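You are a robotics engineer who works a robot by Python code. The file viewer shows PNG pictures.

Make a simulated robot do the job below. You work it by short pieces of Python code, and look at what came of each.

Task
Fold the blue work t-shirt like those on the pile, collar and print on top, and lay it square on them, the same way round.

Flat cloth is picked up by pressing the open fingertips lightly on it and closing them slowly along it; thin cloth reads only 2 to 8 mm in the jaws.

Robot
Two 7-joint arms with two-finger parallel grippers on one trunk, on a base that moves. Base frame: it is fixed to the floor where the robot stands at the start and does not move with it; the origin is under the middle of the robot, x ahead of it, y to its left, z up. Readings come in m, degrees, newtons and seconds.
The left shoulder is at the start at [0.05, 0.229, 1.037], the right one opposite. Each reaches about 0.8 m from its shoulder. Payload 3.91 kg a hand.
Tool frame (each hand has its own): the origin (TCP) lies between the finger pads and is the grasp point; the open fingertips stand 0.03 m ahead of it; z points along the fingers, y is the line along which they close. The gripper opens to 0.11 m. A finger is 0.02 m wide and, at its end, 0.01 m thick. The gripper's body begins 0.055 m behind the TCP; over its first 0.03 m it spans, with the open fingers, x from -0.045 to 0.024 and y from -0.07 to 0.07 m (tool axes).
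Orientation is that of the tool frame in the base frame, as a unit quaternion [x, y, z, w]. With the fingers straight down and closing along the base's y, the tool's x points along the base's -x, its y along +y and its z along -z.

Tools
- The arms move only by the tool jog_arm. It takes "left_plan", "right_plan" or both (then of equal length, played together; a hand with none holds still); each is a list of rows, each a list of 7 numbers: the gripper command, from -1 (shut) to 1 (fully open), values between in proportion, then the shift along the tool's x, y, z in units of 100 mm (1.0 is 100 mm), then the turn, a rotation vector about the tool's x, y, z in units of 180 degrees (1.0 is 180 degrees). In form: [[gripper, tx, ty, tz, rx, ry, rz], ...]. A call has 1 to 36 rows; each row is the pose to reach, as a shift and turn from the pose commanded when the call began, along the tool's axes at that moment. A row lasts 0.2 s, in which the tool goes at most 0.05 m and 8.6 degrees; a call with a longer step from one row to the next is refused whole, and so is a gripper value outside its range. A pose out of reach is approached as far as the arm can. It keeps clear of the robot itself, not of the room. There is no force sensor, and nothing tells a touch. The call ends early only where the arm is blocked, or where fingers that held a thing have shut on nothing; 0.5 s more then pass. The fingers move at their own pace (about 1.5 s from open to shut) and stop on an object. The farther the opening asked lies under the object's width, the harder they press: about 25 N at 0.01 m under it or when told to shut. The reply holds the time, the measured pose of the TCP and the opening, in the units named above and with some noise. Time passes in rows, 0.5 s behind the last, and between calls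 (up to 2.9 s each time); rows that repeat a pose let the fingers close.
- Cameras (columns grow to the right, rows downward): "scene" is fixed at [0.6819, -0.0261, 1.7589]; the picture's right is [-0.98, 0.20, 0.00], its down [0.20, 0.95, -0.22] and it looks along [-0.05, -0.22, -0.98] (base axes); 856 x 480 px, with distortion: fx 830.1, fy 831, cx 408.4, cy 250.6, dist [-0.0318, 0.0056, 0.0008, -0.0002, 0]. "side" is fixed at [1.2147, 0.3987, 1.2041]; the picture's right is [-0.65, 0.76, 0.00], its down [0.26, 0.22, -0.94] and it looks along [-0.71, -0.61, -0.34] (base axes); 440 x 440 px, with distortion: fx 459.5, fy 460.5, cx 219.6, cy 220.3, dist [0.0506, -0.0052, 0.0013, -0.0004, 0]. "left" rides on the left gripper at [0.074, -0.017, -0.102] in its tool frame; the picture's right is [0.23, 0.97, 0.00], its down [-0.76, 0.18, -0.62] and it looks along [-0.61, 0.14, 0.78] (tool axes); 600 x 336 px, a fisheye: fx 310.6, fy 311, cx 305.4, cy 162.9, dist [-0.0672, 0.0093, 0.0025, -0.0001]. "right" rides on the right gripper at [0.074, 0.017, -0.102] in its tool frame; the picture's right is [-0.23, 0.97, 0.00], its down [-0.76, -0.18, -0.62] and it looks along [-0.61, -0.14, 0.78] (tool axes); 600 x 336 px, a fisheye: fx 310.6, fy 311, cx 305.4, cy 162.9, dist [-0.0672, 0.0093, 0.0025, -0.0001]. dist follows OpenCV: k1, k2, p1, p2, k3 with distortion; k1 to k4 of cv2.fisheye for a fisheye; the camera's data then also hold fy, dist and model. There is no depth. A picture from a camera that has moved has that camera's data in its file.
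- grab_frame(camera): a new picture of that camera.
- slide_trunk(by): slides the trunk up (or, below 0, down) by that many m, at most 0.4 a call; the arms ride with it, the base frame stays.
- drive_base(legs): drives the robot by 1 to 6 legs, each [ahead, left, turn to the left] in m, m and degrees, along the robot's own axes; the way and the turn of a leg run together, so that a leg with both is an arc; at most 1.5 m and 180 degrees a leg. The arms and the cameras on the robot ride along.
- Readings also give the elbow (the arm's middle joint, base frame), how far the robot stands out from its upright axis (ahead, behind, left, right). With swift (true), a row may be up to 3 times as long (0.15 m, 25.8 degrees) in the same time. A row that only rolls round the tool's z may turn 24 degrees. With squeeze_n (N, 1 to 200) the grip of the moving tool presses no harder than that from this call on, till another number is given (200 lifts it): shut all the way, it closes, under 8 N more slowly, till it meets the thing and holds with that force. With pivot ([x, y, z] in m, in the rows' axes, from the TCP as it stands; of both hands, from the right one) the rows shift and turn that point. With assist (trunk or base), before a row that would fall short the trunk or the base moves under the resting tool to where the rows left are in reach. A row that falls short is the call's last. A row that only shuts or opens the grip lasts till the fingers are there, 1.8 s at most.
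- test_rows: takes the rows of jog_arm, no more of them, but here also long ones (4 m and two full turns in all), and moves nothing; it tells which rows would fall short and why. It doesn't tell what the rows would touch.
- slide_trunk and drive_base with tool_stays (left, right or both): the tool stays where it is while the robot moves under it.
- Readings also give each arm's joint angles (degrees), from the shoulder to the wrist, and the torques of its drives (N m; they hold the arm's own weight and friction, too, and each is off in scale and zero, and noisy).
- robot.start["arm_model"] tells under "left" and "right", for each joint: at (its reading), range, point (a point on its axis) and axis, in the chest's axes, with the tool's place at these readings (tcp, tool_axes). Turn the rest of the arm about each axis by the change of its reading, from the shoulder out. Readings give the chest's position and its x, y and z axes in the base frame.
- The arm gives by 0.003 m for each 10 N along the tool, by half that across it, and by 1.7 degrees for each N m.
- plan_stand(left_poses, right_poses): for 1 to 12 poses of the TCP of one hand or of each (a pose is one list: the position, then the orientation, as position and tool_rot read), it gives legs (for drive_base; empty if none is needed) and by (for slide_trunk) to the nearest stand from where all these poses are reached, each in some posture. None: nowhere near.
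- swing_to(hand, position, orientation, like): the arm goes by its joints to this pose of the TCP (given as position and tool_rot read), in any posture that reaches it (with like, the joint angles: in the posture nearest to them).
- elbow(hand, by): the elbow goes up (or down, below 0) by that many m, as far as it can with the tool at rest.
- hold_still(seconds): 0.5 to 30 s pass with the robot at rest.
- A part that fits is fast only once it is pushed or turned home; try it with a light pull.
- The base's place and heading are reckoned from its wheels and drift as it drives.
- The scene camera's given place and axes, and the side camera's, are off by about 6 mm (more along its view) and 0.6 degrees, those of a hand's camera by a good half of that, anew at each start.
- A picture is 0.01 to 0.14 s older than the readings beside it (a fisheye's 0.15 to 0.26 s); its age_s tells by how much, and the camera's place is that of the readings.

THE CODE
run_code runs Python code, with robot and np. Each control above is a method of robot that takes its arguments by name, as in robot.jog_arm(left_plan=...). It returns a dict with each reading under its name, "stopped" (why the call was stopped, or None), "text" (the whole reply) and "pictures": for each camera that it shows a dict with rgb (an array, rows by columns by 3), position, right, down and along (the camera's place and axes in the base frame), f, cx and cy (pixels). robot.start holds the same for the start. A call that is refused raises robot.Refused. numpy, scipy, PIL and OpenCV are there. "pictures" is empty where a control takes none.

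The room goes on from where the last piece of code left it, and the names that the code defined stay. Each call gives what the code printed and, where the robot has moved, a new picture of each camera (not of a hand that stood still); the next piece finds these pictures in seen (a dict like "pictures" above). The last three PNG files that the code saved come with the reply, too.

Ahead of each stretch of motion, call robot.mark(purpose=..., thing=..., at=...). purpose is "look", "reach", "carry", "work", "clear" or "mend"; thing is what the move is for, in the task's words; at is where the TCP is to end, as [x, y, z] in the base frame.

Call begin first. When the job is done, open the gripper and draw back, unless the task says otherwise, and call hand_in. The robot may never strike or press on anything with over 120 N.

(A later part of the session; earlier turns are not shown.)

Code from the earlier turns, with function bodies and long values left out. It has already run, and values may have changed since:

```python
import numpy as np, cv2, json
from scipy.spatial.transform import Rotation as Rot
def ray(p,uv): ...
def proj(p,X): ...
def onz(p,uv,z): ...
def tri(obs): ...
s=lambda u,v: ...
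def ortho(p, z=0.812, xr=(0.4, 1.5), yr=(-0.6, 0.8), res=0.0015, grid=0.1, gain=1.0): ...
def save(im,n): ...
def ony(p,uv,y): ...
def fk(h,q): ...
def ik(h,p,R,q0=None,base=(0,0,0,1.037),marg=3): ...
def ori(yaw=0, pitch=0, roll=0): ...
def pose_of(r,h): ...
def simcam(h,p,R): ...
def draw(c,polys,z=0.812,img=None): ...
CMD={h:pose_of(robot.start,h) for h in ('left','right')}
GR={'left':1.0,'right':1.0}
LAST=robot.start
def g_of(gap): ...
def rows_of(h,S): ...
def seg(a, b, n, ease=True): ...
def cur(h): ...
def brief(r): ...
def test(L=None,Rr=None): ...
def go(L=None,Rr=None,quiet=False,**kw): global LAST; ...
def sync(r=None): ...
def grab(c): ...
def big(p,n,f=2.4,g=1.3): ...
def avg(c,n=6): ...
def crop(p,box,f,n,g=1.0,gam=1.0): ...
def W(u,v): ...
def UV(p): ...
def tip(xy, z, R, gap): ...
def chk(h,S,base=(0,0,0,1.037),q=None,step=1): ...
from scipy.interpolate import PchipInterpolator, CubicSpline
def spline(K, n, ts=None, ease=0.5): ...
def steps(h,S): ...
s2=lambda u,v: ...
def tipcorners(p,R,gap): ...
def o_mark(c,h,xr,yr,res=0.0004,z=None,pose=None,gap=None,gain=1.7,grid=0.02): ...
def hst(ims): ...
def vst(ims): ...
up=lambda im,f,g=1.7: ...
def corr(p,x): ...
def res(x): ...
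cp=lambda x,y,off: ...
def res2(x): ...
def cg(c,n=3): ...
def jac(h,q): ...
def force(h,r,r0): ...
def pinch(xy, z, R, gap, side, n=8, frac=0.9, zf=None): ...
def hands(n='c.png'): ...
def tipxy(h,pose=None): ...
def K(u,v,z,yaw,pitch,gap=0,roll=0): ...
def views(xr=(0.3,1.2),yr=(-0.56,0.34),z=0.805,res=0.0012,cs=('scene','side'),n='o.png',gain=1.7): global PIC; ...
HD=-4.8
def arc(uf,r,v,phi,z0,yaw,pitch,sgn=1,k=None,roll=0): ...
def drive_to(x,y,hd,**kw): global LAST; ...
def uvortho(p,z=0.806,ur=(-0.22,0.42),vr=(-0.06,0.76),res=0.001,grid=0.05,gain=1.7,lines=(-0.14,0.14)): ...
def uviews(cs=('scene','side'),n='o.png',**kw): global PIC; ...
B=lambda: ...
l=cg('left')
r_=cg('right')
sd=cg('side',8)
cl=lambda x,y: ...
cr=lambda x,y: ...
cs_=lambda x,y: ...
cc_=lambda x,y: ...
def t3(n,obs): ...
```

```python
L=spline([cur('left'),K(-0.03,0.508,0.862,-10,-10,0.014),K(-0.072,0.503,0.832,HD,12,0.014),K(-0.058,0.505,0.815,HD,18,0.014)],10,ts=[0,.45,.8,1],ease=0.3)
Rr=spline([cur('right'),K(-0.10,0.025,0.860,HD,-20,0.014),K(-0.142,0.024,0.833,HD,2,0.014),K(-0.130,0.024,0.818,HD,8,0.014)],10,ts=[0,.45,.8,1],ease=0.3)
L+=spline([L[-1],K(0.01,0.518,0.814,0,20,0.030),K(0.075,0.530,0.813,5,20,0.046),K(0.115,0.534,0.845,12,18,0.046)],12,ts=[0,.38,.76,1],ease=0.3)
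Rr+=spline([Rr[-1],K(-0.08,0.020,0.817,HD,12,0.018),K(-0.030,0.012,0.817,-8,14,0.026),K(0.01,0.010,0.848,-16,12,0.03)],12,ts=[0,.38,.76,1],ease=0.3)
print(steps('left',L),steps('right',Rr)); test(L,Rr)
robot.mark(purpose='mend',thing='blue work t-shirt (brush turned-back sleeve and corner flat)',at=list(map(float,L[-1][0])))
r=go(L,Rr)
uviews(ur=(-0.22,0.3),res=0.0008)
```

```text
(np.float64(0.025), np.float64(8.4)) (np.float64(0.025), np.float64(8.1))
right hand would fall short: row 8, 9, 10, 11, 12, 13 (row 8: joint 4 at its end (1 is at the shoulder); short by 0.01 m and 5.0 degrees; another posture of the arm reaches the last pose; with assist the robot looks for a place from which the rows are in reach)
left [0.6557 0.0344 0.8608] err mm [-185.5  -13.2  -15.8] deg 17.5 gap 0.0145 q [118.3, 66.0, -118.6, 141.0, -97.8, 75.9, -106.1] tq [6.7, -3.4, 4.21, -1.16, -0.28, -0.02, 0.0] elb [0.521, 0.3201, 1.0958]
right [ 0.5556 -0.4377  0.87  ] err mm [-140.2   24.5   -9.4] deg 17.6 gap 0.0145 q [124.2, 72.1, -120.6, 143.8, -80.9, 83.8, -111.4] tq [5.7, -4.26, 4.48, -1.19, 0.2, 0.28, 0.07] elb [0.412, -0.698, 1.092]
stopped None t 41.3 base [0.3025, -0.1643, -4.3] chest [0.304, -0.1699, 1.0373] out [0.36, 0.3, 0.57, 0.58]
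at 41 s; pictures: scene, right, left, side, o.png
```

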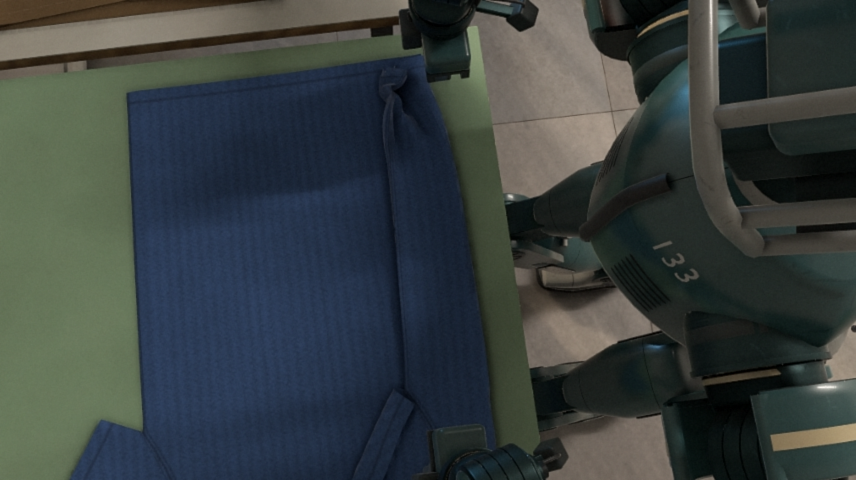

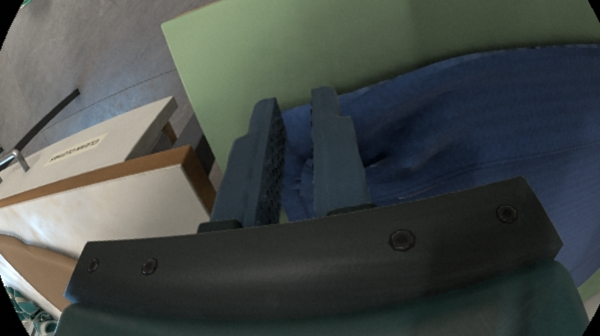

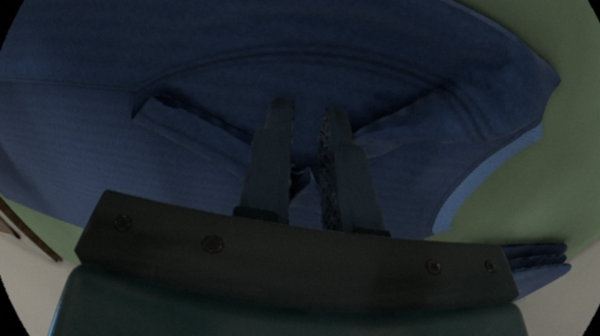

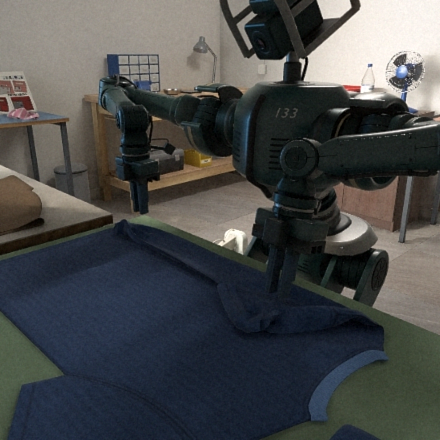

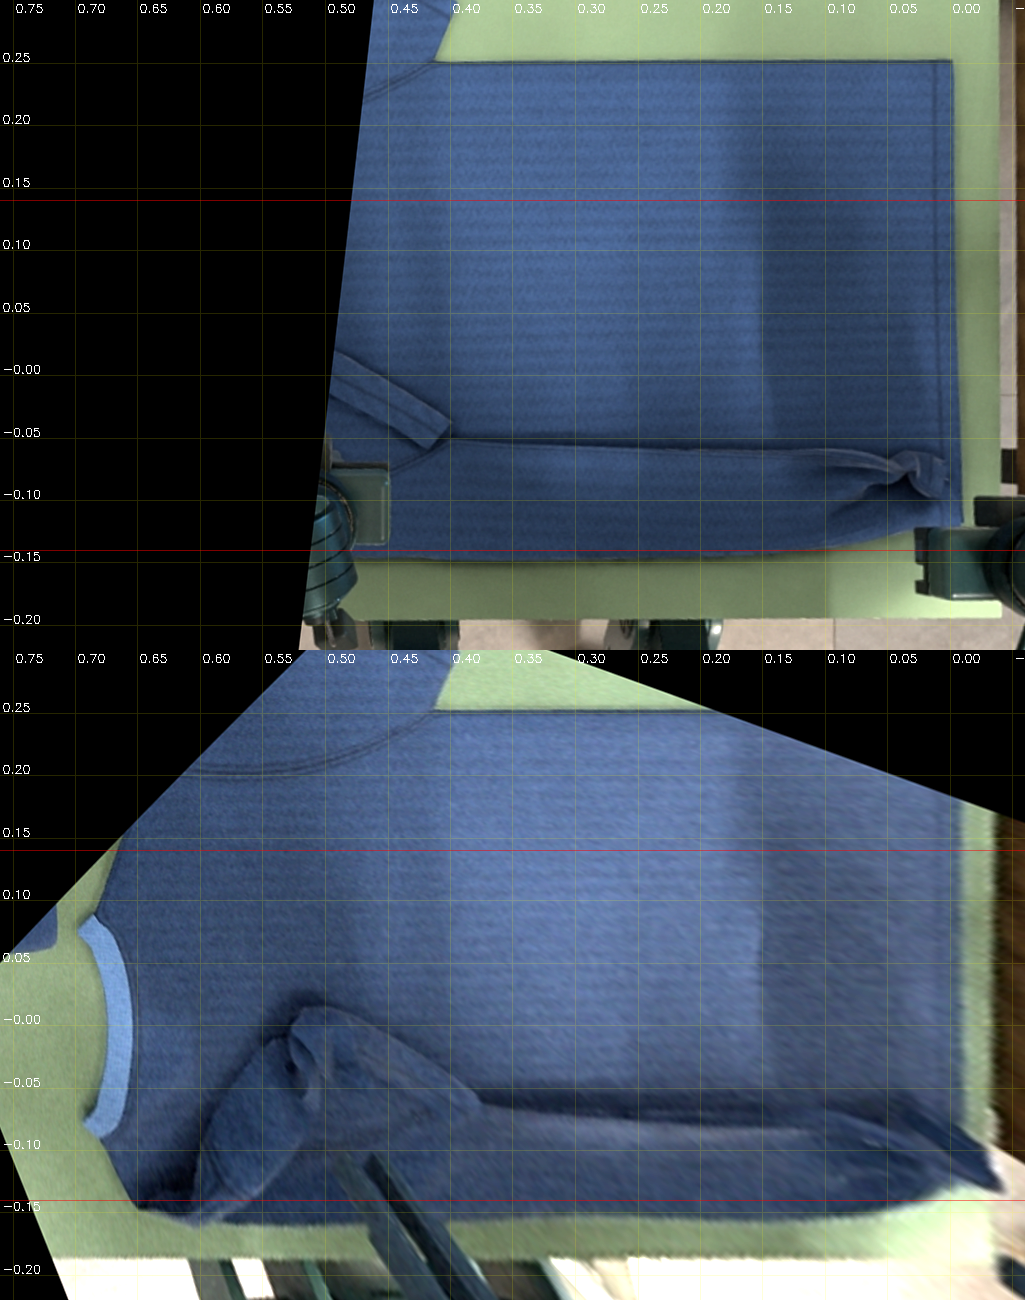

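```python
print(LAST['text'])
print(robot.test_rows(right_plan=[[GR['right'],0,0,0,0,0,0]])['text'])
print(Rr[7][0],pose_of(LAST,'right')[0],L[7][0],pose_of(LAST,'left')[0])
print(np.degrees(Rot.from_matrix(Rr[7][1]@pose_of(LAST,'right')[1].T).as_rotvec()))
```

```text
time: 41.3
left_position: [0.6557, 0.0344, 0.8608]
left_tool_rot: [0.042, 0.992, -0.004, 0.116]
left_finger_gap: 0.0145
left_joint angles: [118.3, 66.0, -118.6, 141.0, -97.8, 75.9, -106.1]
left_joint torques: [6.7, -3.4, 4.21, -1.16, -0.28, -0.02, 0.0]
left_elbow: [0.521, 0.3201, 1.0958]
right_position: [0.5556, -0.4377, 0.87]
right_tool_rot: [0.04, 0.999, 0.001, -0.012]
right_finger_gap: 0.0145
right_joint angles: [124.2, 72.1, -120.6, 143.8, -80.9, 83.8, -111.4]
right_joint torques: [5.7, -4.26, 4.48, -1.19, 0.2, 0.28, 0.07]
right_elbow: [0.412, -0.698, 1.092]
right hand out of reach, approached as far as the arm can: row 8 (row 8: joint 4 at its end (1 is at the shoulder); short by 0.01 m and 5.0 degrees)
left joints allow a turn about the tool's z of: [60.0, -280.0]
right joints allow a turn about the tool's z of: [280.0, -60.0]
trunk travel left (down, up): [-0.257, 0.246]
robot x, y, heading: [0.3025, -0.1643, -4.3]
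stands out: [0.36, 0.3, 0.57, 0.58]
chest position: [0.304, -0.1699, 1.0373]
chest axes: [[0.9972, -0.0753, 0.0], [0.0753, 0.9972, 0.0], [0.0, 0.0, 1.0]]
every row is in reach
[ 0.55056771 -0.43712742  0.86099428] [ 0.5556 -0.4377  0.87  ] [0.65531512 0.03482307 0.86077467] [0.6557 0.0344 0.8608]
[-0.43377921 -4.55710788 -0.21574585]
at 41 s; pictures: scene, side
```

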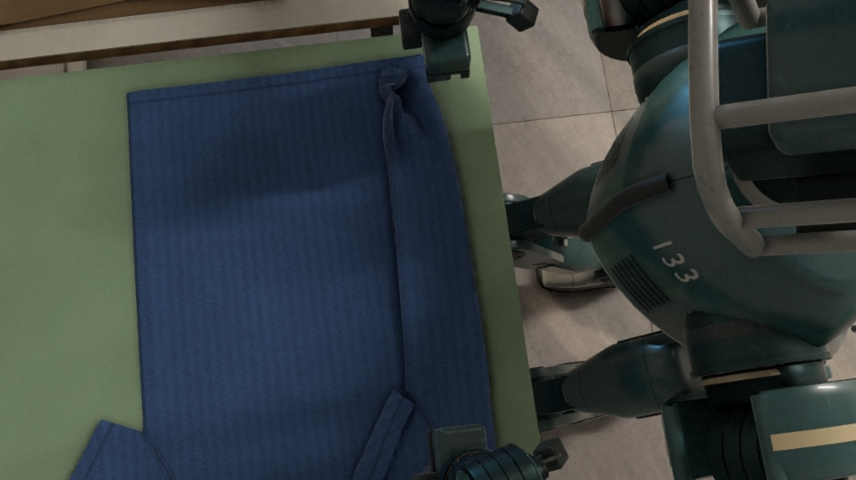

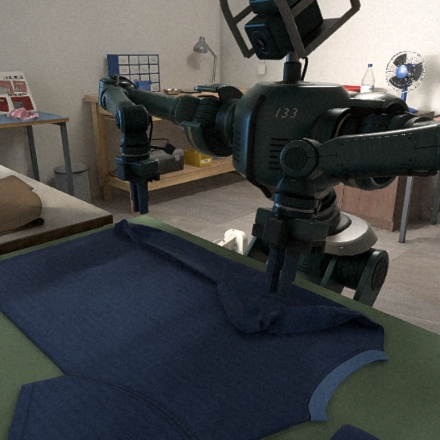

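```python
sync(); GR['left']=GR['right']=g_of(0.014)
def ok(L=None,Rr=None):
    kw={}; good=True
    for h,S in (('left',L),('right',Rr)):
        if S:
            kw[h+'_plan']=rows_of(h,S); st=steps(h,S); print(h,'steps',float(st[0]),float(st[1]),len(S))
            if st[0]>0.0495 or st[1]>8.5: good=False
    t=robot.test_rows(**kw)['text']; print(t)
    return good and t.strip()=='every row is in reach'
def run(L=None,Rr=None,mark=None,**kw):
    if not ok(L,Rr): print('NOT RUN'); return None
    if mark: robot.mark(purpose=mark[0],thing=mark[1],at=list(map(float,(L or Rr)[-1][0])))
    r=go(L,Rr,**kw)
    if 'out of reach' in r['text'] or r['stopped']: print(r['text']); sync()
    return r
L=spline([cur('left'),K(-0.056,0.505,0.815,HD,17,0.014),K(0.01,0.518,0.814,0,20,0.030),K(0.075,0.530,0.813,5,20,0.046),K(0.115,0.534,0.845,12,18,0.046)],15,ts=[0,.2,.5,.8,1],ease=0.3)
Rr=spline([cur('right'),K(-0.128,0.024,0.818,HD,-4,0.014),K(-0.08,0.020,0.817,HD,5,0.018),K(-0.030,0.012,0.817,-8,12,0.026),K(0.01,0.010,0.848,-16,12,0.03)],15,ts=[0,.2,.5,.8,1],ease=0.3)
r=run(L,Rr,('mend','blue work t-shirt (brush turned-back sleeve and corner flat)'))
uviews(ur=(-0.22,0.3),res=0.0008)
```

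```text
left steps 0.02 2.3 15
right steps 0.016 3.0 15
every row is in reach
left [0.8408 0.0472 0.8767] err mm [-0.4 -0.4  0.1] deg 0.1 gap 0.0457 q [113.0, 48.7, -116.6, 102.4, -94.1, 71.4, -110.4] tq [12.11, -2.21, 5.69, -1.84, -0.34, -0.24, 0.0] elb [0.5909, 0.2601, 1.113]
right [ 0.6964 -0.4628  0.8788] err mm [ 0.6 -0.6 -0.6] deg 0.2 gap 0.0295 q [121.2, 60.9, -120.6, 122.7, -90.3, 75.9, -109.0] tq [8.65, -3.14, 5.75, -1.47, -0.05, 0.15, 0.12] elb [0.463, -0.6749, 1.114]
stopped None t 44.8 base [0.3025, -0.1643, -4.3] chest [0.3038, -0.1696, 1.0365] out [0.55, 0.3, 0.52, 0.56]
at 45 s; pictures: scene, right, left, side, o.png
```

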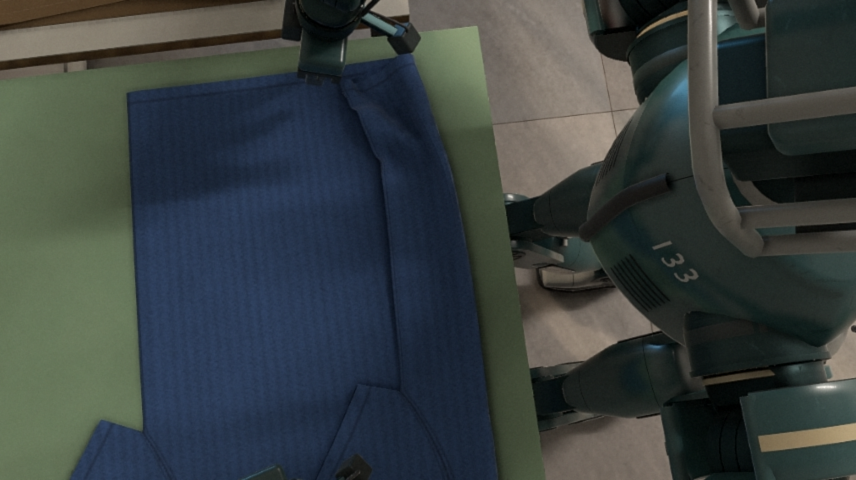

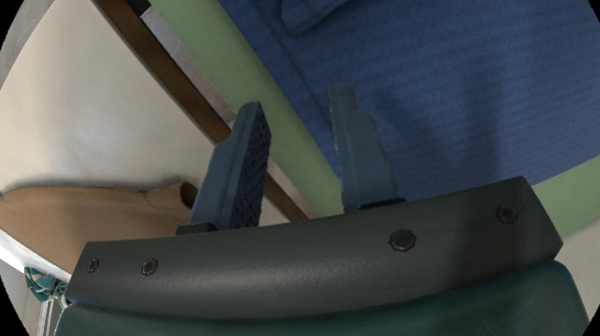

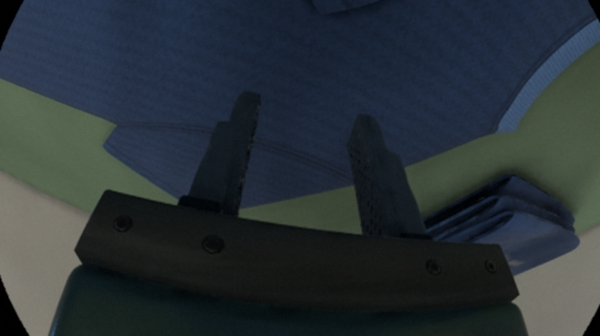

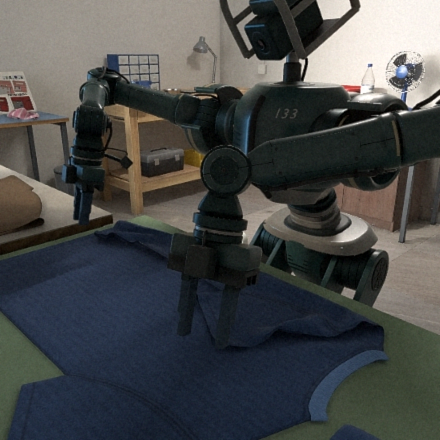

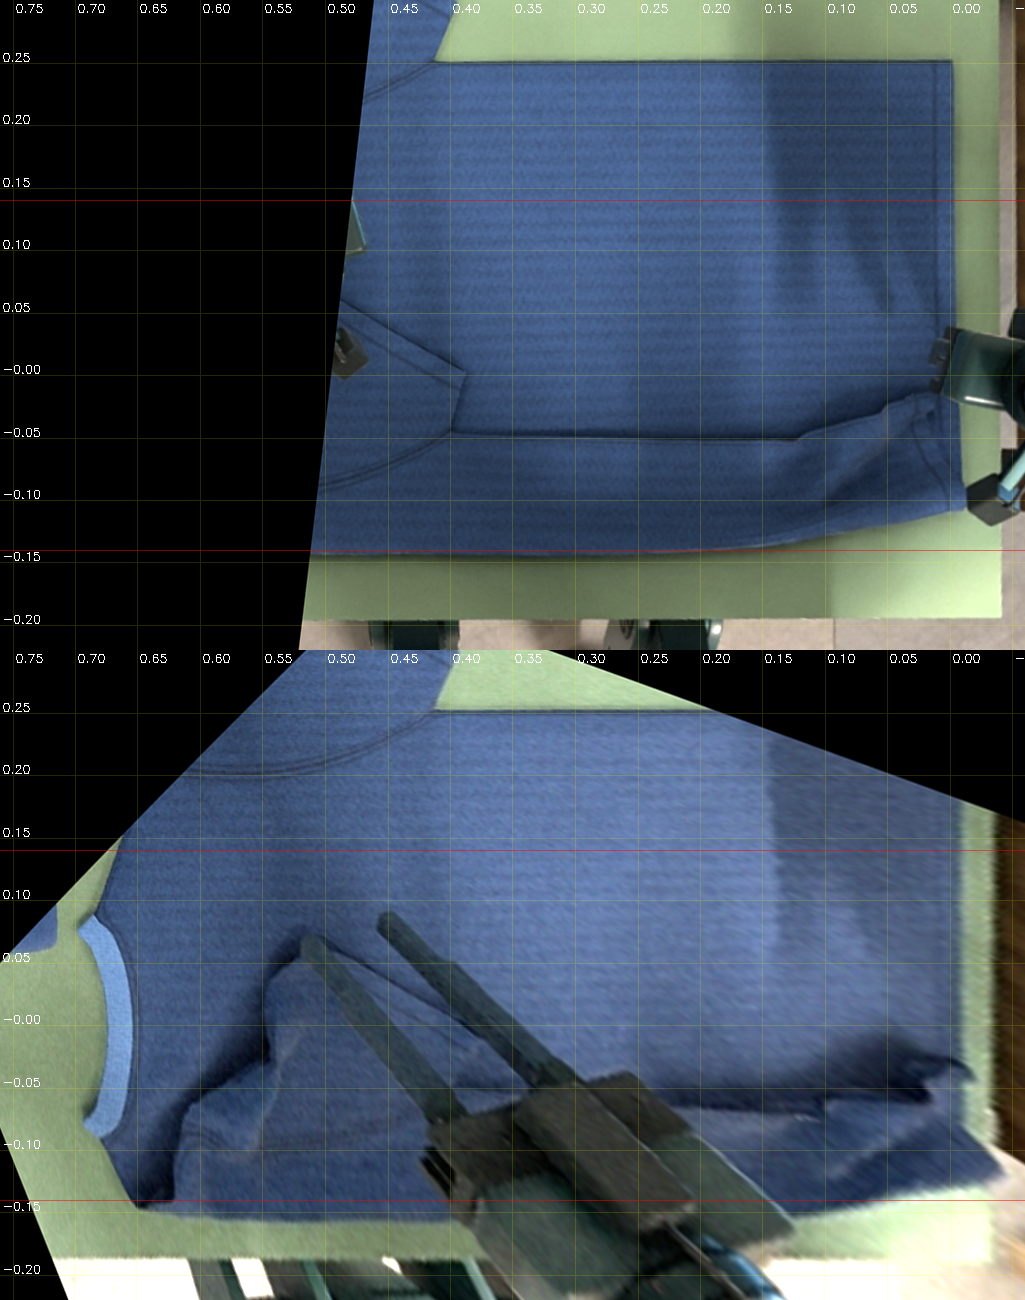

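```python
sd=cg('side',8)
save(vst([crop(sd,(190,270,410,380),6,None,3.0,0.9),crop(sd,(70,200,290,290),6,None,3.0,0.9)]),'c.png')
l=cg('left'); save(uvortho(l,z=0.804,ur=(0.05,0.45),vr=(0.33,0.85),res=0.0005,gain=3,grid=0.02),'o.png')
ql=chk('left',[K(0.22,0.53,0.87,80,0),K(0.35,0.527,0.803,142,-35),K(0.14,0.53,0.96,85,0),K(-0.06,0.53,0.82,28,0)],B())
qr=chk('right',[K(0.12,0.02,0.87,-100,0),K(0.236,0.025,0.803,-184.8,-15),K(0.14,0.035,0.89,-95,0),K(0.05,0.045,0.815,-4.8,0)],B())
```

```text
l 0 [0.955 0.037 0.9  ] [ 101   21 -108   40  -73   89  -79] 0.000 0.0 elb [0.34 0.32 0.05]
l 1 [1.07  0.033 0.833] [ 85  12 -90   8 -65  58 -46] 0.003 0.8 elb [ 0.36  0.27 -0.02]
l 2 [0.875 0.043 0.99 ] [ 112   37 -100   69  -75   99  -58] 0.000 0.0 elb [0.29 0.4  0.09]
l 3 [0.676 0.06  0.85 ] [ 105   67 -106  128  -87   85  -88] 0.000 0.0 elb [0.19 0.51 0.03]
r 0 [ 0.812 -0.463  0.9  ] [ 115   40 -120   83  -69   80  -48] 0.000 0.0 elb [ 0.28 -0.42  0.1 ]
r 1 [ 0.921 -0.467  0.835] [ 106   28 -127   64  -71   59   30] 0.000 0.0 elb [ 0.32 -0.36  0.07]
r 2 [ 0.833 -0.45   0.92 ] [ 114   36 -117   76  -68   84  -55] 0.000 0.0 elb [ 0.29 -0.39  0.1 ]
r 3 [ 0.745 -0.432  0.845] [ 110   48 -116  103  -79   76 -128] 0.000 0.0 elb [ 0.26 -0.45  0.07]
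at 45 s; pictures: c.png, o.png
```

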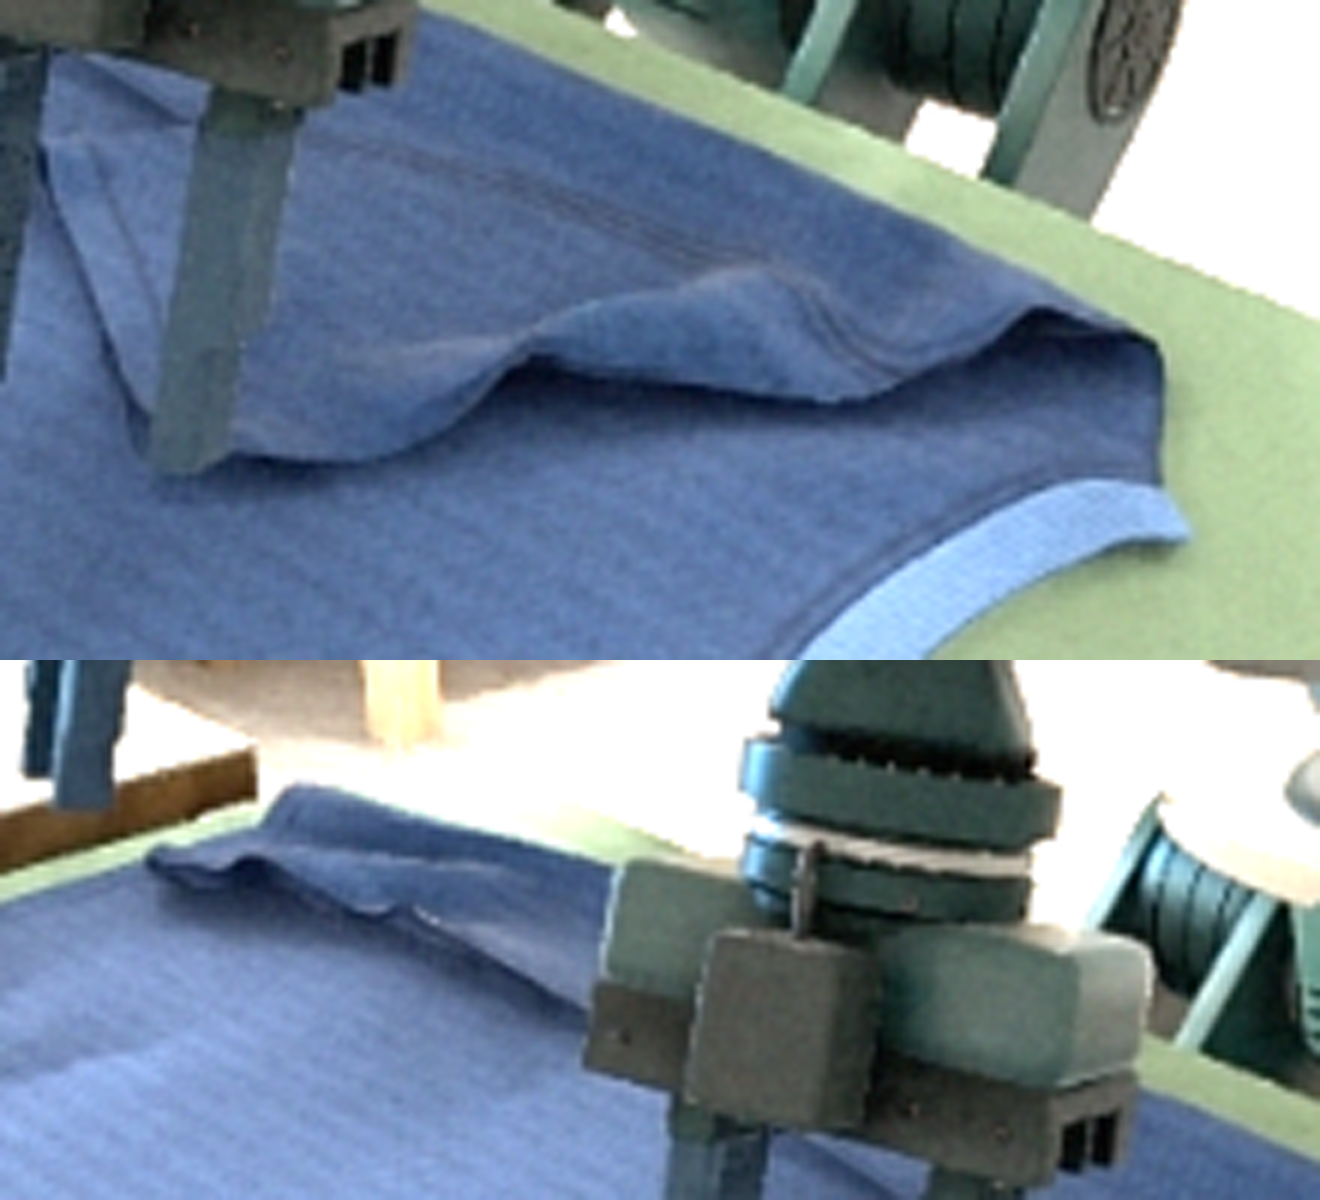

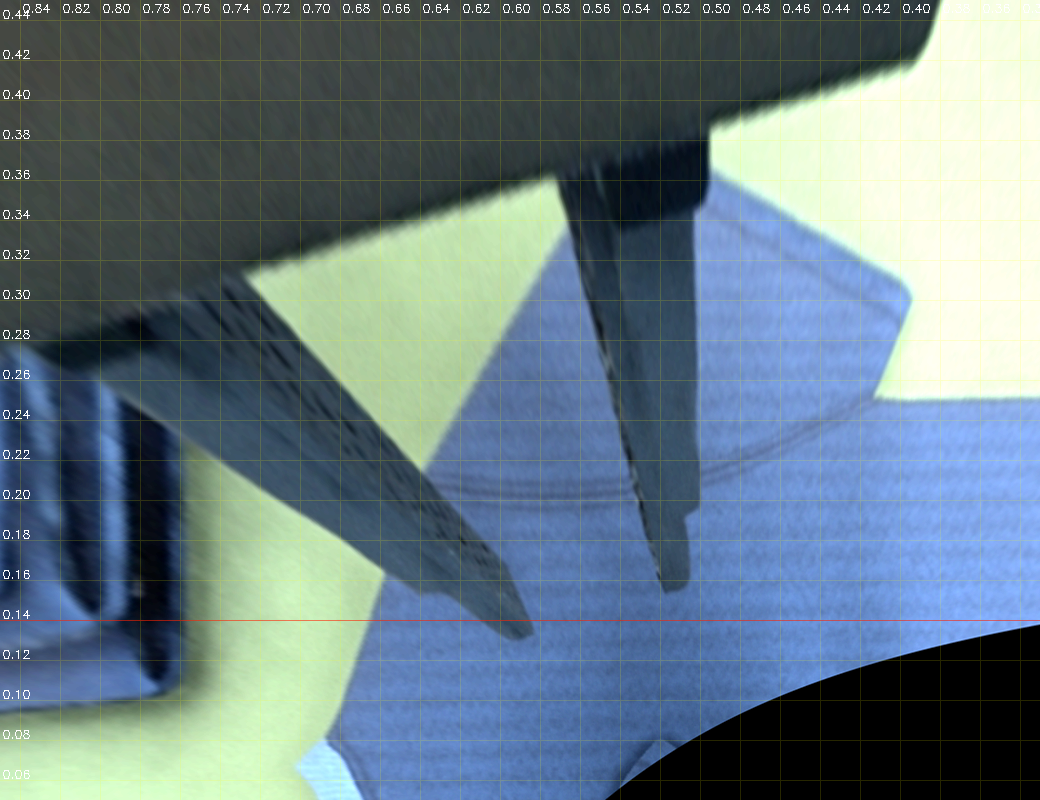

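```python
def oriL(yaw,lx,ly):
    # yaw about the vertical, then a lean of the fingers toward (lx,ly) in degrees (base axes)
    return Rot.from_rotvec(np.radians([ly,-lx,0])).as_matrix()@ori(yaw)
def lean(yaw,pitch): return (pitch*np.cos(np.radians(yaw)),pitch*np.sin(np.radians(yaw)))
def Y(u,v,z,yaw,pitch,gap=0): return [*W(u,v),z,yaw,*lean(yaw,pitch),gap]
def YL(u,v,z,yaw,lx,ly,gap=0): return [*W(u,v),z,yaw,lx,ly,gap]
def mk(k): return tip(k[:2],k[2],oriL(*k[3:6]),max(k[6],0))
def nowY(h,yaw_hint):
    p,R=CMD[h]; z=R[:,2]; a=np.degrees(np.arccos(-z[2])); d=z[:2]/max(np.linalg.norm(z[:2]),1e-9); lx,ly=a*d
    R0=Rot.from_rotvec(np.radians([ly,-lx,0])).as_matrix().T@R; yaw=np.degrees(np.arctan2(-R0[1,0],-R0[0,0])); yaw+=360*round((yaw_hint-yaw)/360)
    gap=(GR[h]+1)*0.055; c=p+0.03*z; drop=0.01*abs(R[2,0])+(gap/2+0.01)*abs(R[2,1])
    return [c[0],c[1],c[2]-drop,yaw,lx,ly,gap]
def path(keys,n,ts=None,ease=0.3):
    A=np.array(keys,float); ts=np.linspace(0,1,len(A)) if ts is None else np.array(ts,float)/ts[-1]
    f=PchipInterpolator(ts,A); out=[]
    for i in range(1,n+1):
        t=i/n; t=(1-ease)*t+ease*(0.5-0.5*np.cos(np.pi*t)); out.append(mk(f(min(t,1))))
    return out
assert np.allclose(oriL(30,*lean(30,20)),ori(30,20))
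YLf=148.7+HD; YRf=-180+HD
L=path([nowY('left',12),YL(0.25,0.53,0.875,78,30,-8,0.036),Y(0.352,0.523,0.828,YLf,-43,0.036)],24,ease=0.1)
Rr=path([nowY('right',-16),YL(0.13,0.018,0.872,-100,13,-2,0.036),Y(0.234,0.025,0.830,YRf,-15,0.036)],24,ease=0.1)
chk('left',L,B(),step=8)
r=run(L,Rr,('reach','blue work t-shirt (far sleeve and hem corner)'))
def foot(h,c,ur,vr,z=0.804,res=0.0003,gain=2.2,pose=None,gap=None,grid=0.01):
    im=uvortho(c,z=z,ur=ur,vr=vr,res=res,gain=gain,grid=grid if grid>0.015 else 0.02,lines=())
    p,R=(pose or CMD[h])[:2]
    for q in tipcorners(p,R,gap if gap is not None else LAST[h+'_finger_gap']):
        a=UV(q); cv2.polylines(im,[np.c_[(vr[1]-a[:,1])/res,(ur[1]-a[:,0])/res].astype(np.int32)],True,(255,0,0),1)
    return im
if r:
    l=cg('left'); r_=cg('right')
    save(hst([foot('left',l,(0.25,0.42),(0.43,0.63)),foot('right',r_,(0.12,0.29),(-0.05,0.15))]),'o.png')
```

```text
l 0 [0.852 0.047 0.883] [ 113   48 -116  100  -94   71 -106] 0.000 0.0 elb [0.26 0.45 0.08]
l 8 [0.939 0.041 0.914] [ 109   43 -111   84  -92   61  -73] 0.000 0.0 elb [0.28 0.43 0.07]
l 16 [1.016 0.035 0.906] [  99   36 -104   61  -82   51  -44] 0.000 0.0 elb [0.31 0.4  0.04]
l 23 [1.069 0.031 0.857] [ 87  25 -93  32 -65  47 -34] 0.000 0.0 elb [ 0.34  0.34 -0.02]
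left steps 0.013 6.2 24
right steps 0.011 7.4 24
every row is in reach
left [1.0685 0.0306 0.8553] err mm [-0.5 -0.2 -1.5] deg 0.2 gap 0.0367 q [86.4, 25.4, -92.1, 32.7, -66.1, 47.3, -34.0] tq [17.58, 0.54, 3.41, -0.52, 0.18, -0.73, -0.03] elb [0.6669, 0.148, 1.0178]
right [ 0.9184 -0.4677  0.8602] err mm [-0.1 -0.7 -1.4] deg 0.2 gap 0.0355 q [106.2, 30.4, -120.4, 64.6, -75.3, 64.2, 31.0] tq [15.22, -0.57, 5.24, -2.49, -0.15, -0.09, 0.08] elb [0.593, -0.564, 1.1038]
stopped None t 50.1 base [0.3025, -0.1643, -4.3] chest [0.3038, -0.1695, 1.037] out [0.79, 0.3, 0.39, 0.44]
at 50 s; pictures: scene, right, left, side, o.png
```

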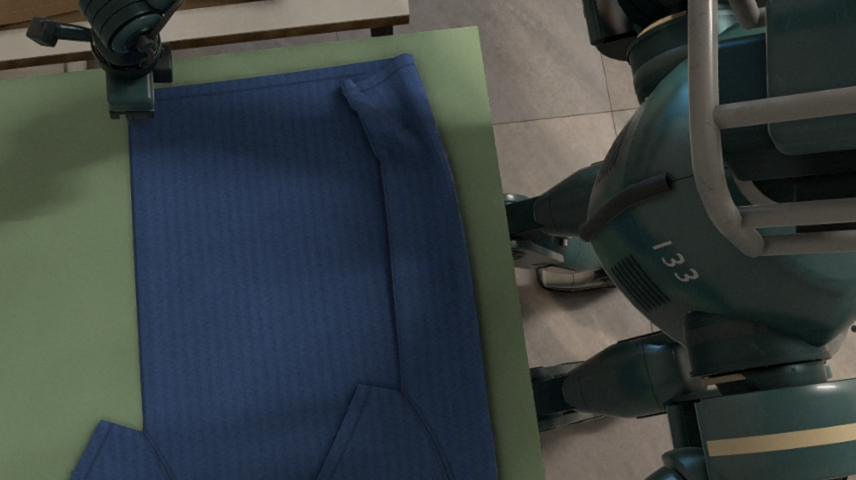

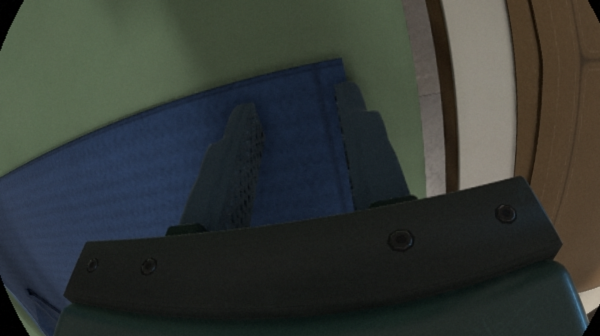

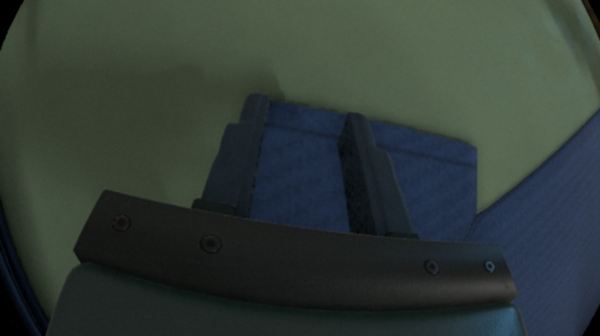

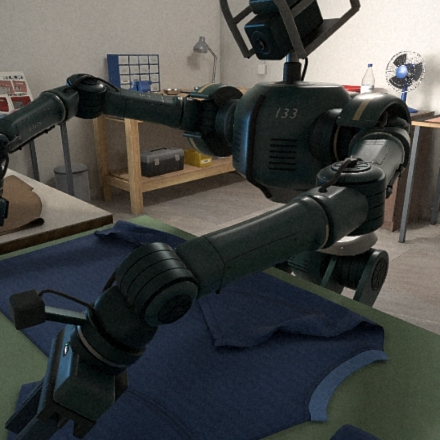

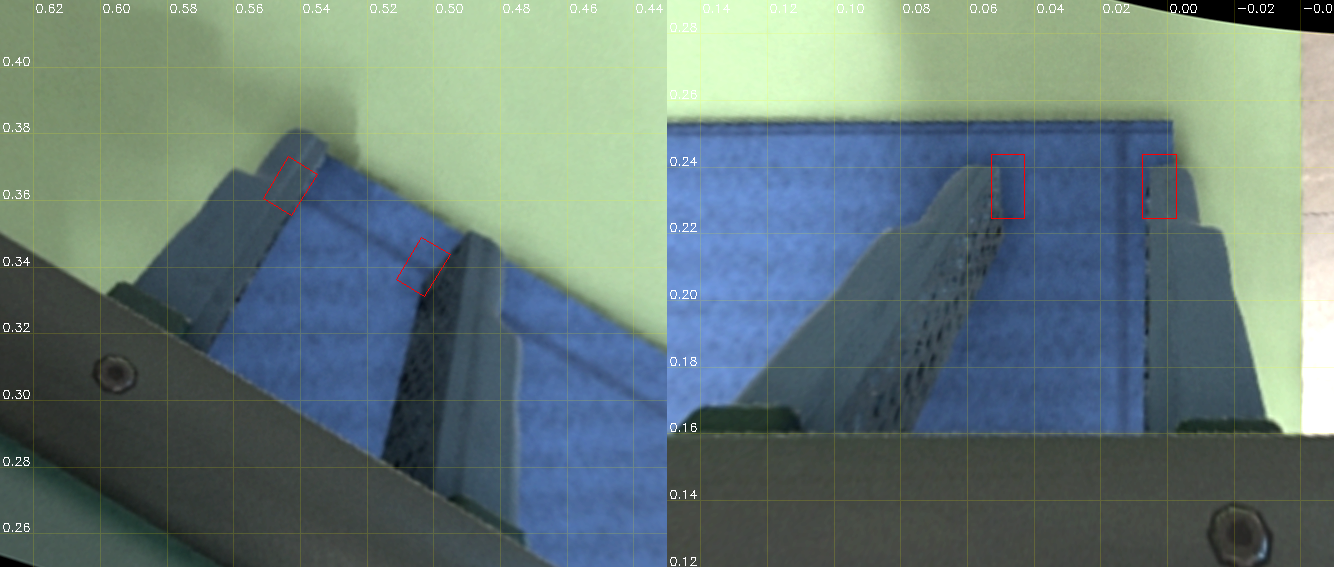

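```python
r0=LAST
gL=(0.355,0.521); gR=(0.238,0.026)
L=path([nowY('left',YLf),Y(*gL,0.801,YLf,-43,0.036)],4,ease=0.8)
Rr=path([nowY('right',YRf),Y(*gR,0.803,YRf,-15,0.036)],4,ease=0.8)
r=run(L,Rr,('reach','blue work t-shirt (far sleeve and hem corner)'))
print(force('left',r,r0),force('right',r,r0))
def hands(n='c.png',g=2.4): save(vst([up(grab('left')['rgb'][20:200,130:470],3.5,g),up(grab('right')['rgb'][20:200,130:470],3.5,g)]),n)
hands()
```

```text
left steps 0.009 0.0 4
right steps 0.009 0.0 4
every row is in reach
left [1.0709 0.029  0.8298] err mm [-0.9  0.5  0. ] deg 0.2 gap 0.0367 q [83.5, 22.7, -90.6, 27.8, -65.0, 46.2, -38.0] tq [15.59, -0.01, 2.89, -0.98, 0.19, -0.5, -0.09] elb [0.669, 0.1341, 1.0029]
right [ 0.9223 -0.4674  0.8386] err mm [-0.3 -1.   4. ] deg 0.1 gap 0.0355 q [103.4, 29.5, -120.4, 62.8, -76.1, 62.0, 30.7] tq [11.62, -1.0, 3.42, -1.41, 0.13, -0.03, 0.15] elb [0.5979, -0.56, 1.0921]
stopped None t 51.4 base [0.3025, -0.1643, -4.3] chest [0.303, -0.1696, 1.0372] out [0.79, 0.3, 0.38, 0.44]
[-2.7  0.4  3.6] [-0.2 -0.7  6.4]
at 51 s; pictures: scene, right, left, side, c.png
```

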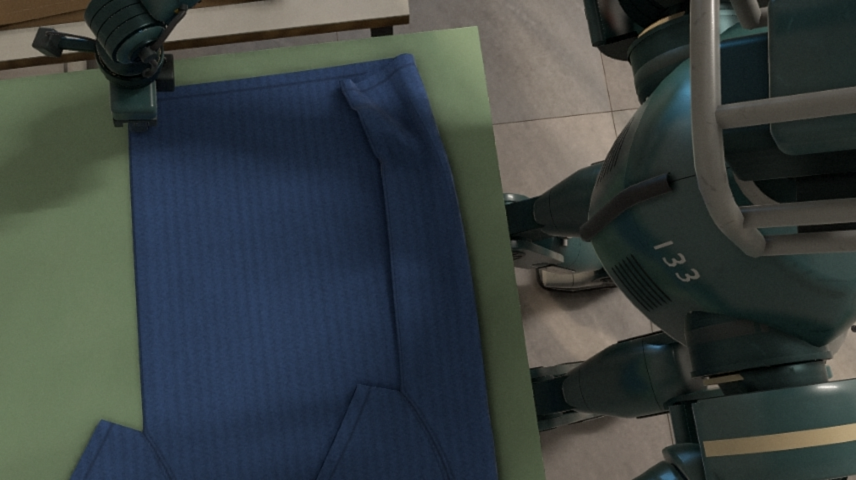

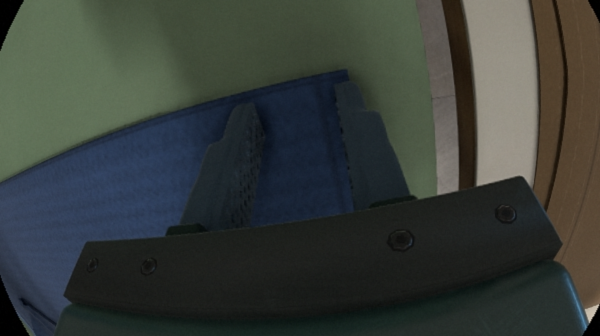

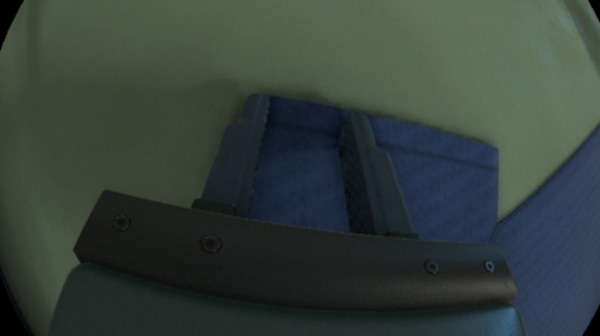

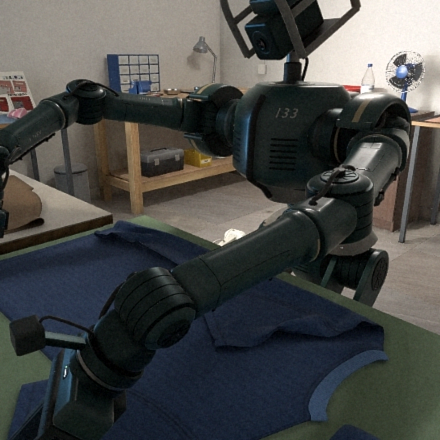

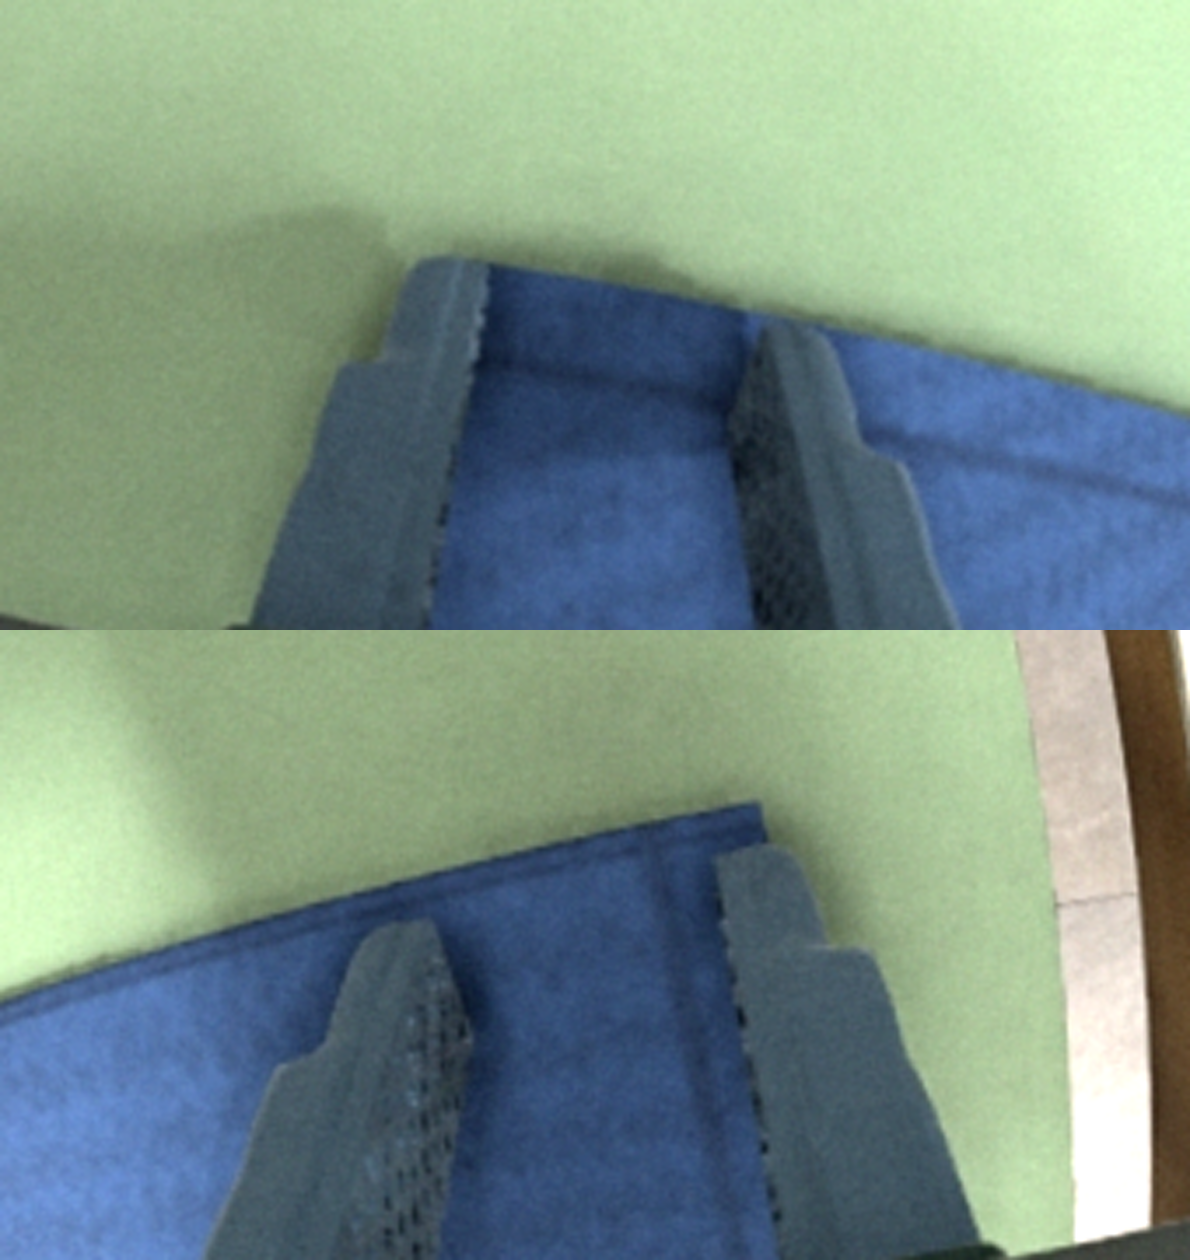

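```python
L=[tip(W(*gL),0.798,ori(YLf,-43),0.036)]+pinch(W(*gL),0.798,ori(YLf,-43),0.036,+1,n=7); Rr=[cur('right')]+pinch(W(*gR),0.803,ori(YRf,-15),0.036,-1,n=7)
L+=[L[-1]]; Rr+=[Rr[-1]]
r=run(L,Rr,('work','blue work t-shirt (pinch far side)'))
print(force('left',r,r0),force('right',r,r0)); hands()
print(UV(tipxy('left')),UV(tipxy('right')))
```

```text
left steps 0.003 0.0 9
right steps 0.002 0.0 9
every row is in reach
left [1.0632 0.0178 0.8299] err mm [-0.4  0.5  3.1] deg 0.1 gap 0.0032 q [84.0, 25.3, -92.6, 35.0, -67.1, 43.9, -32.6] tq [13.05, 0.12, 2.22, -0.69, -0.05, 0.01, -0.06] elb [0.666, 0.1469, 1.006]
right [ 0.9235 -0.4542  0.8386] err mm [-0.3 -1.7  4. ] deg 0.6 gap 0.0056 q [103.5, 28.4, -120.3, 63.5, -76.7, 61.6, 32.9] tq [11.51, -0.84, 3.33, -1.17, 0.26, 0.39, 0.14] elb [0.601, -0.554, 1.092]
stopped None t 58.4 base [0.3025, -0.1643, -4.3] chest [0.3029, -0.1697, 1.037] out [0.77, 0.3, 0.39, 0.44]
[-1.5  0.5  6.7] [ 1.9 -0.4  5.8]
[0.34775271 0.5090803 ] [0.238   0.03995]
at 58 s; pictures: scene, right, left, side, c.png
```

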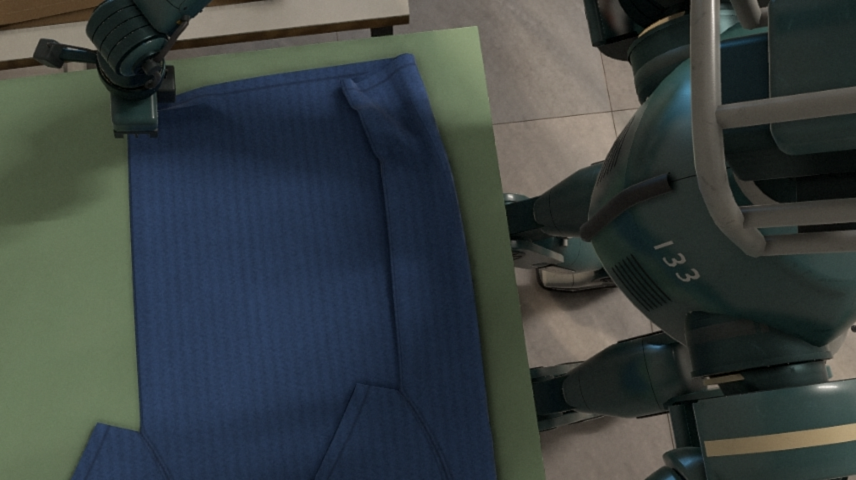

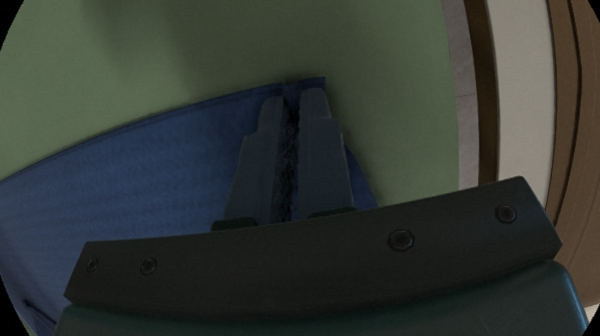

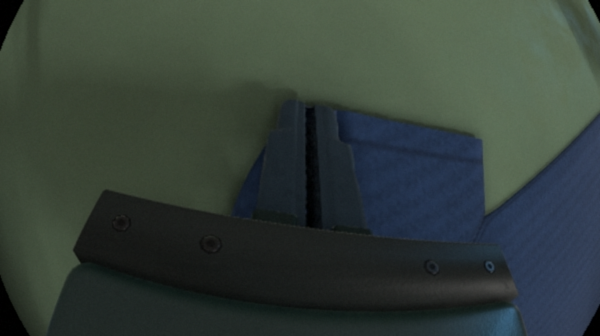

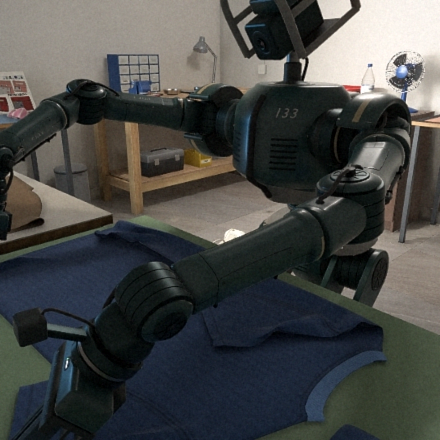

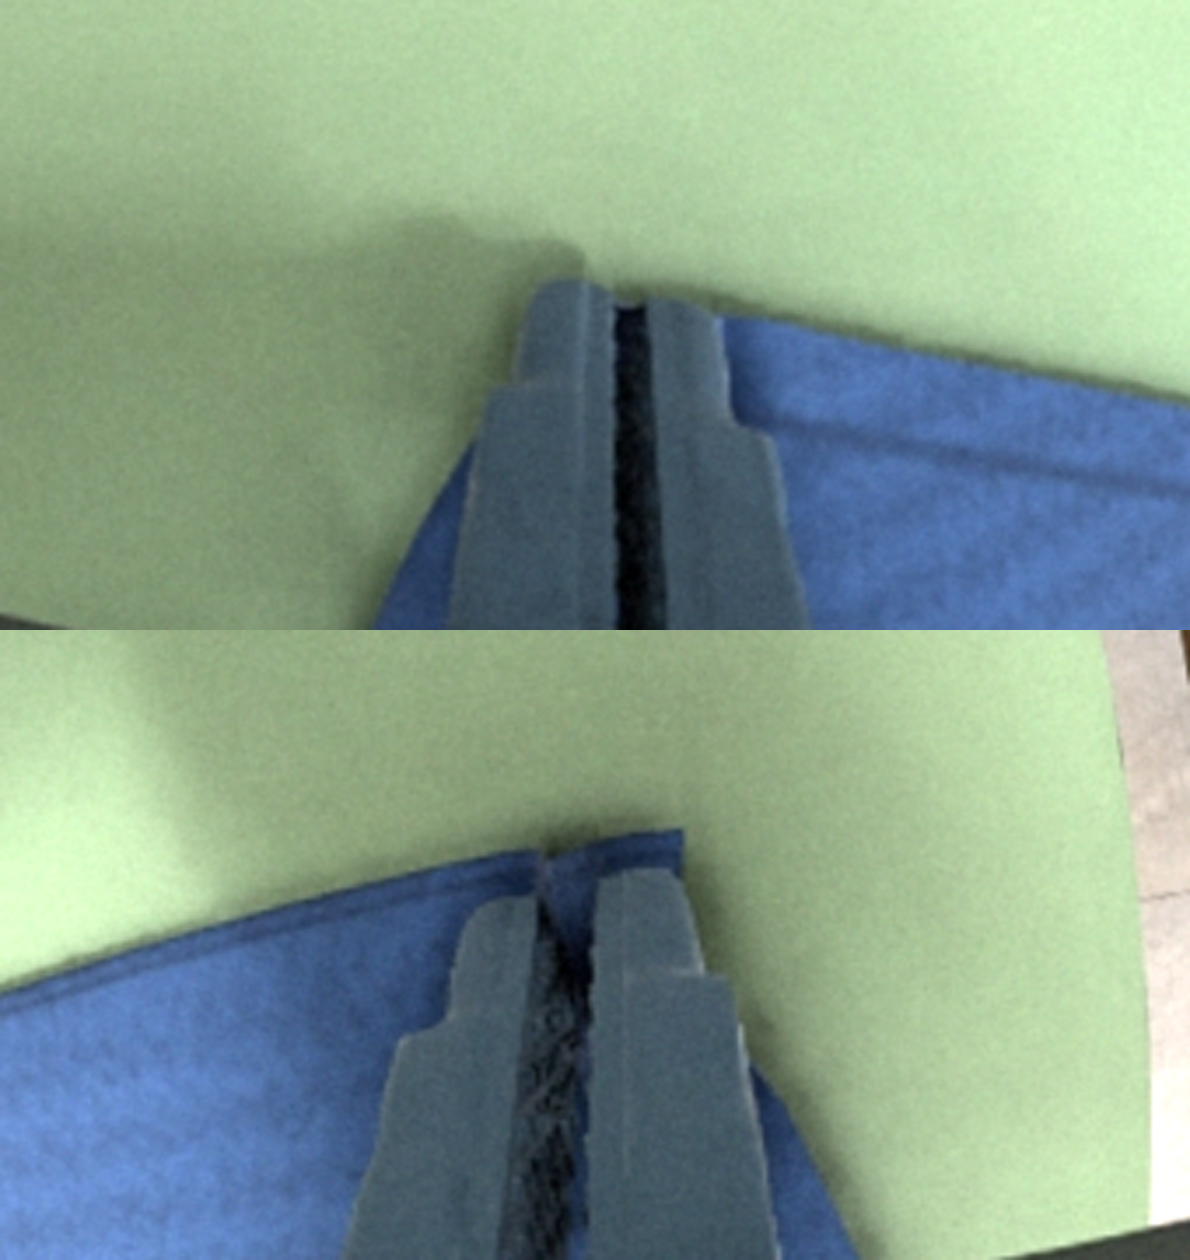

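```python
L=path([nowY('left',YLf),Y(0.272,0.510,0.927,122,-24),Y(0.145,0.512,0.975,85,-2),Y(0.025,0.513,0.925,48,-10),Y(-0.035,0.513,0.836,28,-25)],26,ease=0.15)
Rr=path([nowY('right',YRf),Y(0.200,0.040,0.860,-140,-6),Y(0.143,0.040,0.875,-95,4),Y(0.095,0.040,0.855,-50,0),Y(0.072,0.040,0.826,HD,-10)],26,ease=0.15)
r=run(L,Rr,('work','blue work t-shirt (fold far side in)'))
uviews(ur=(-0.22,0.3),res=0.0008)
```

```text
left steps 0.024 8.0 26
right steps 0.011 7.7 26
right hand would fall short: row 26 (row 26: joint 3, 7 at its end (1 is at the shoulder); short by 0.003 m and 45.0 degrees; another posture of the arm reaches the last pose; with assist the robot looks for a place from which the rows are in reach)
NOT RUN
at 58 s; pictures: scene, side, o.png
```

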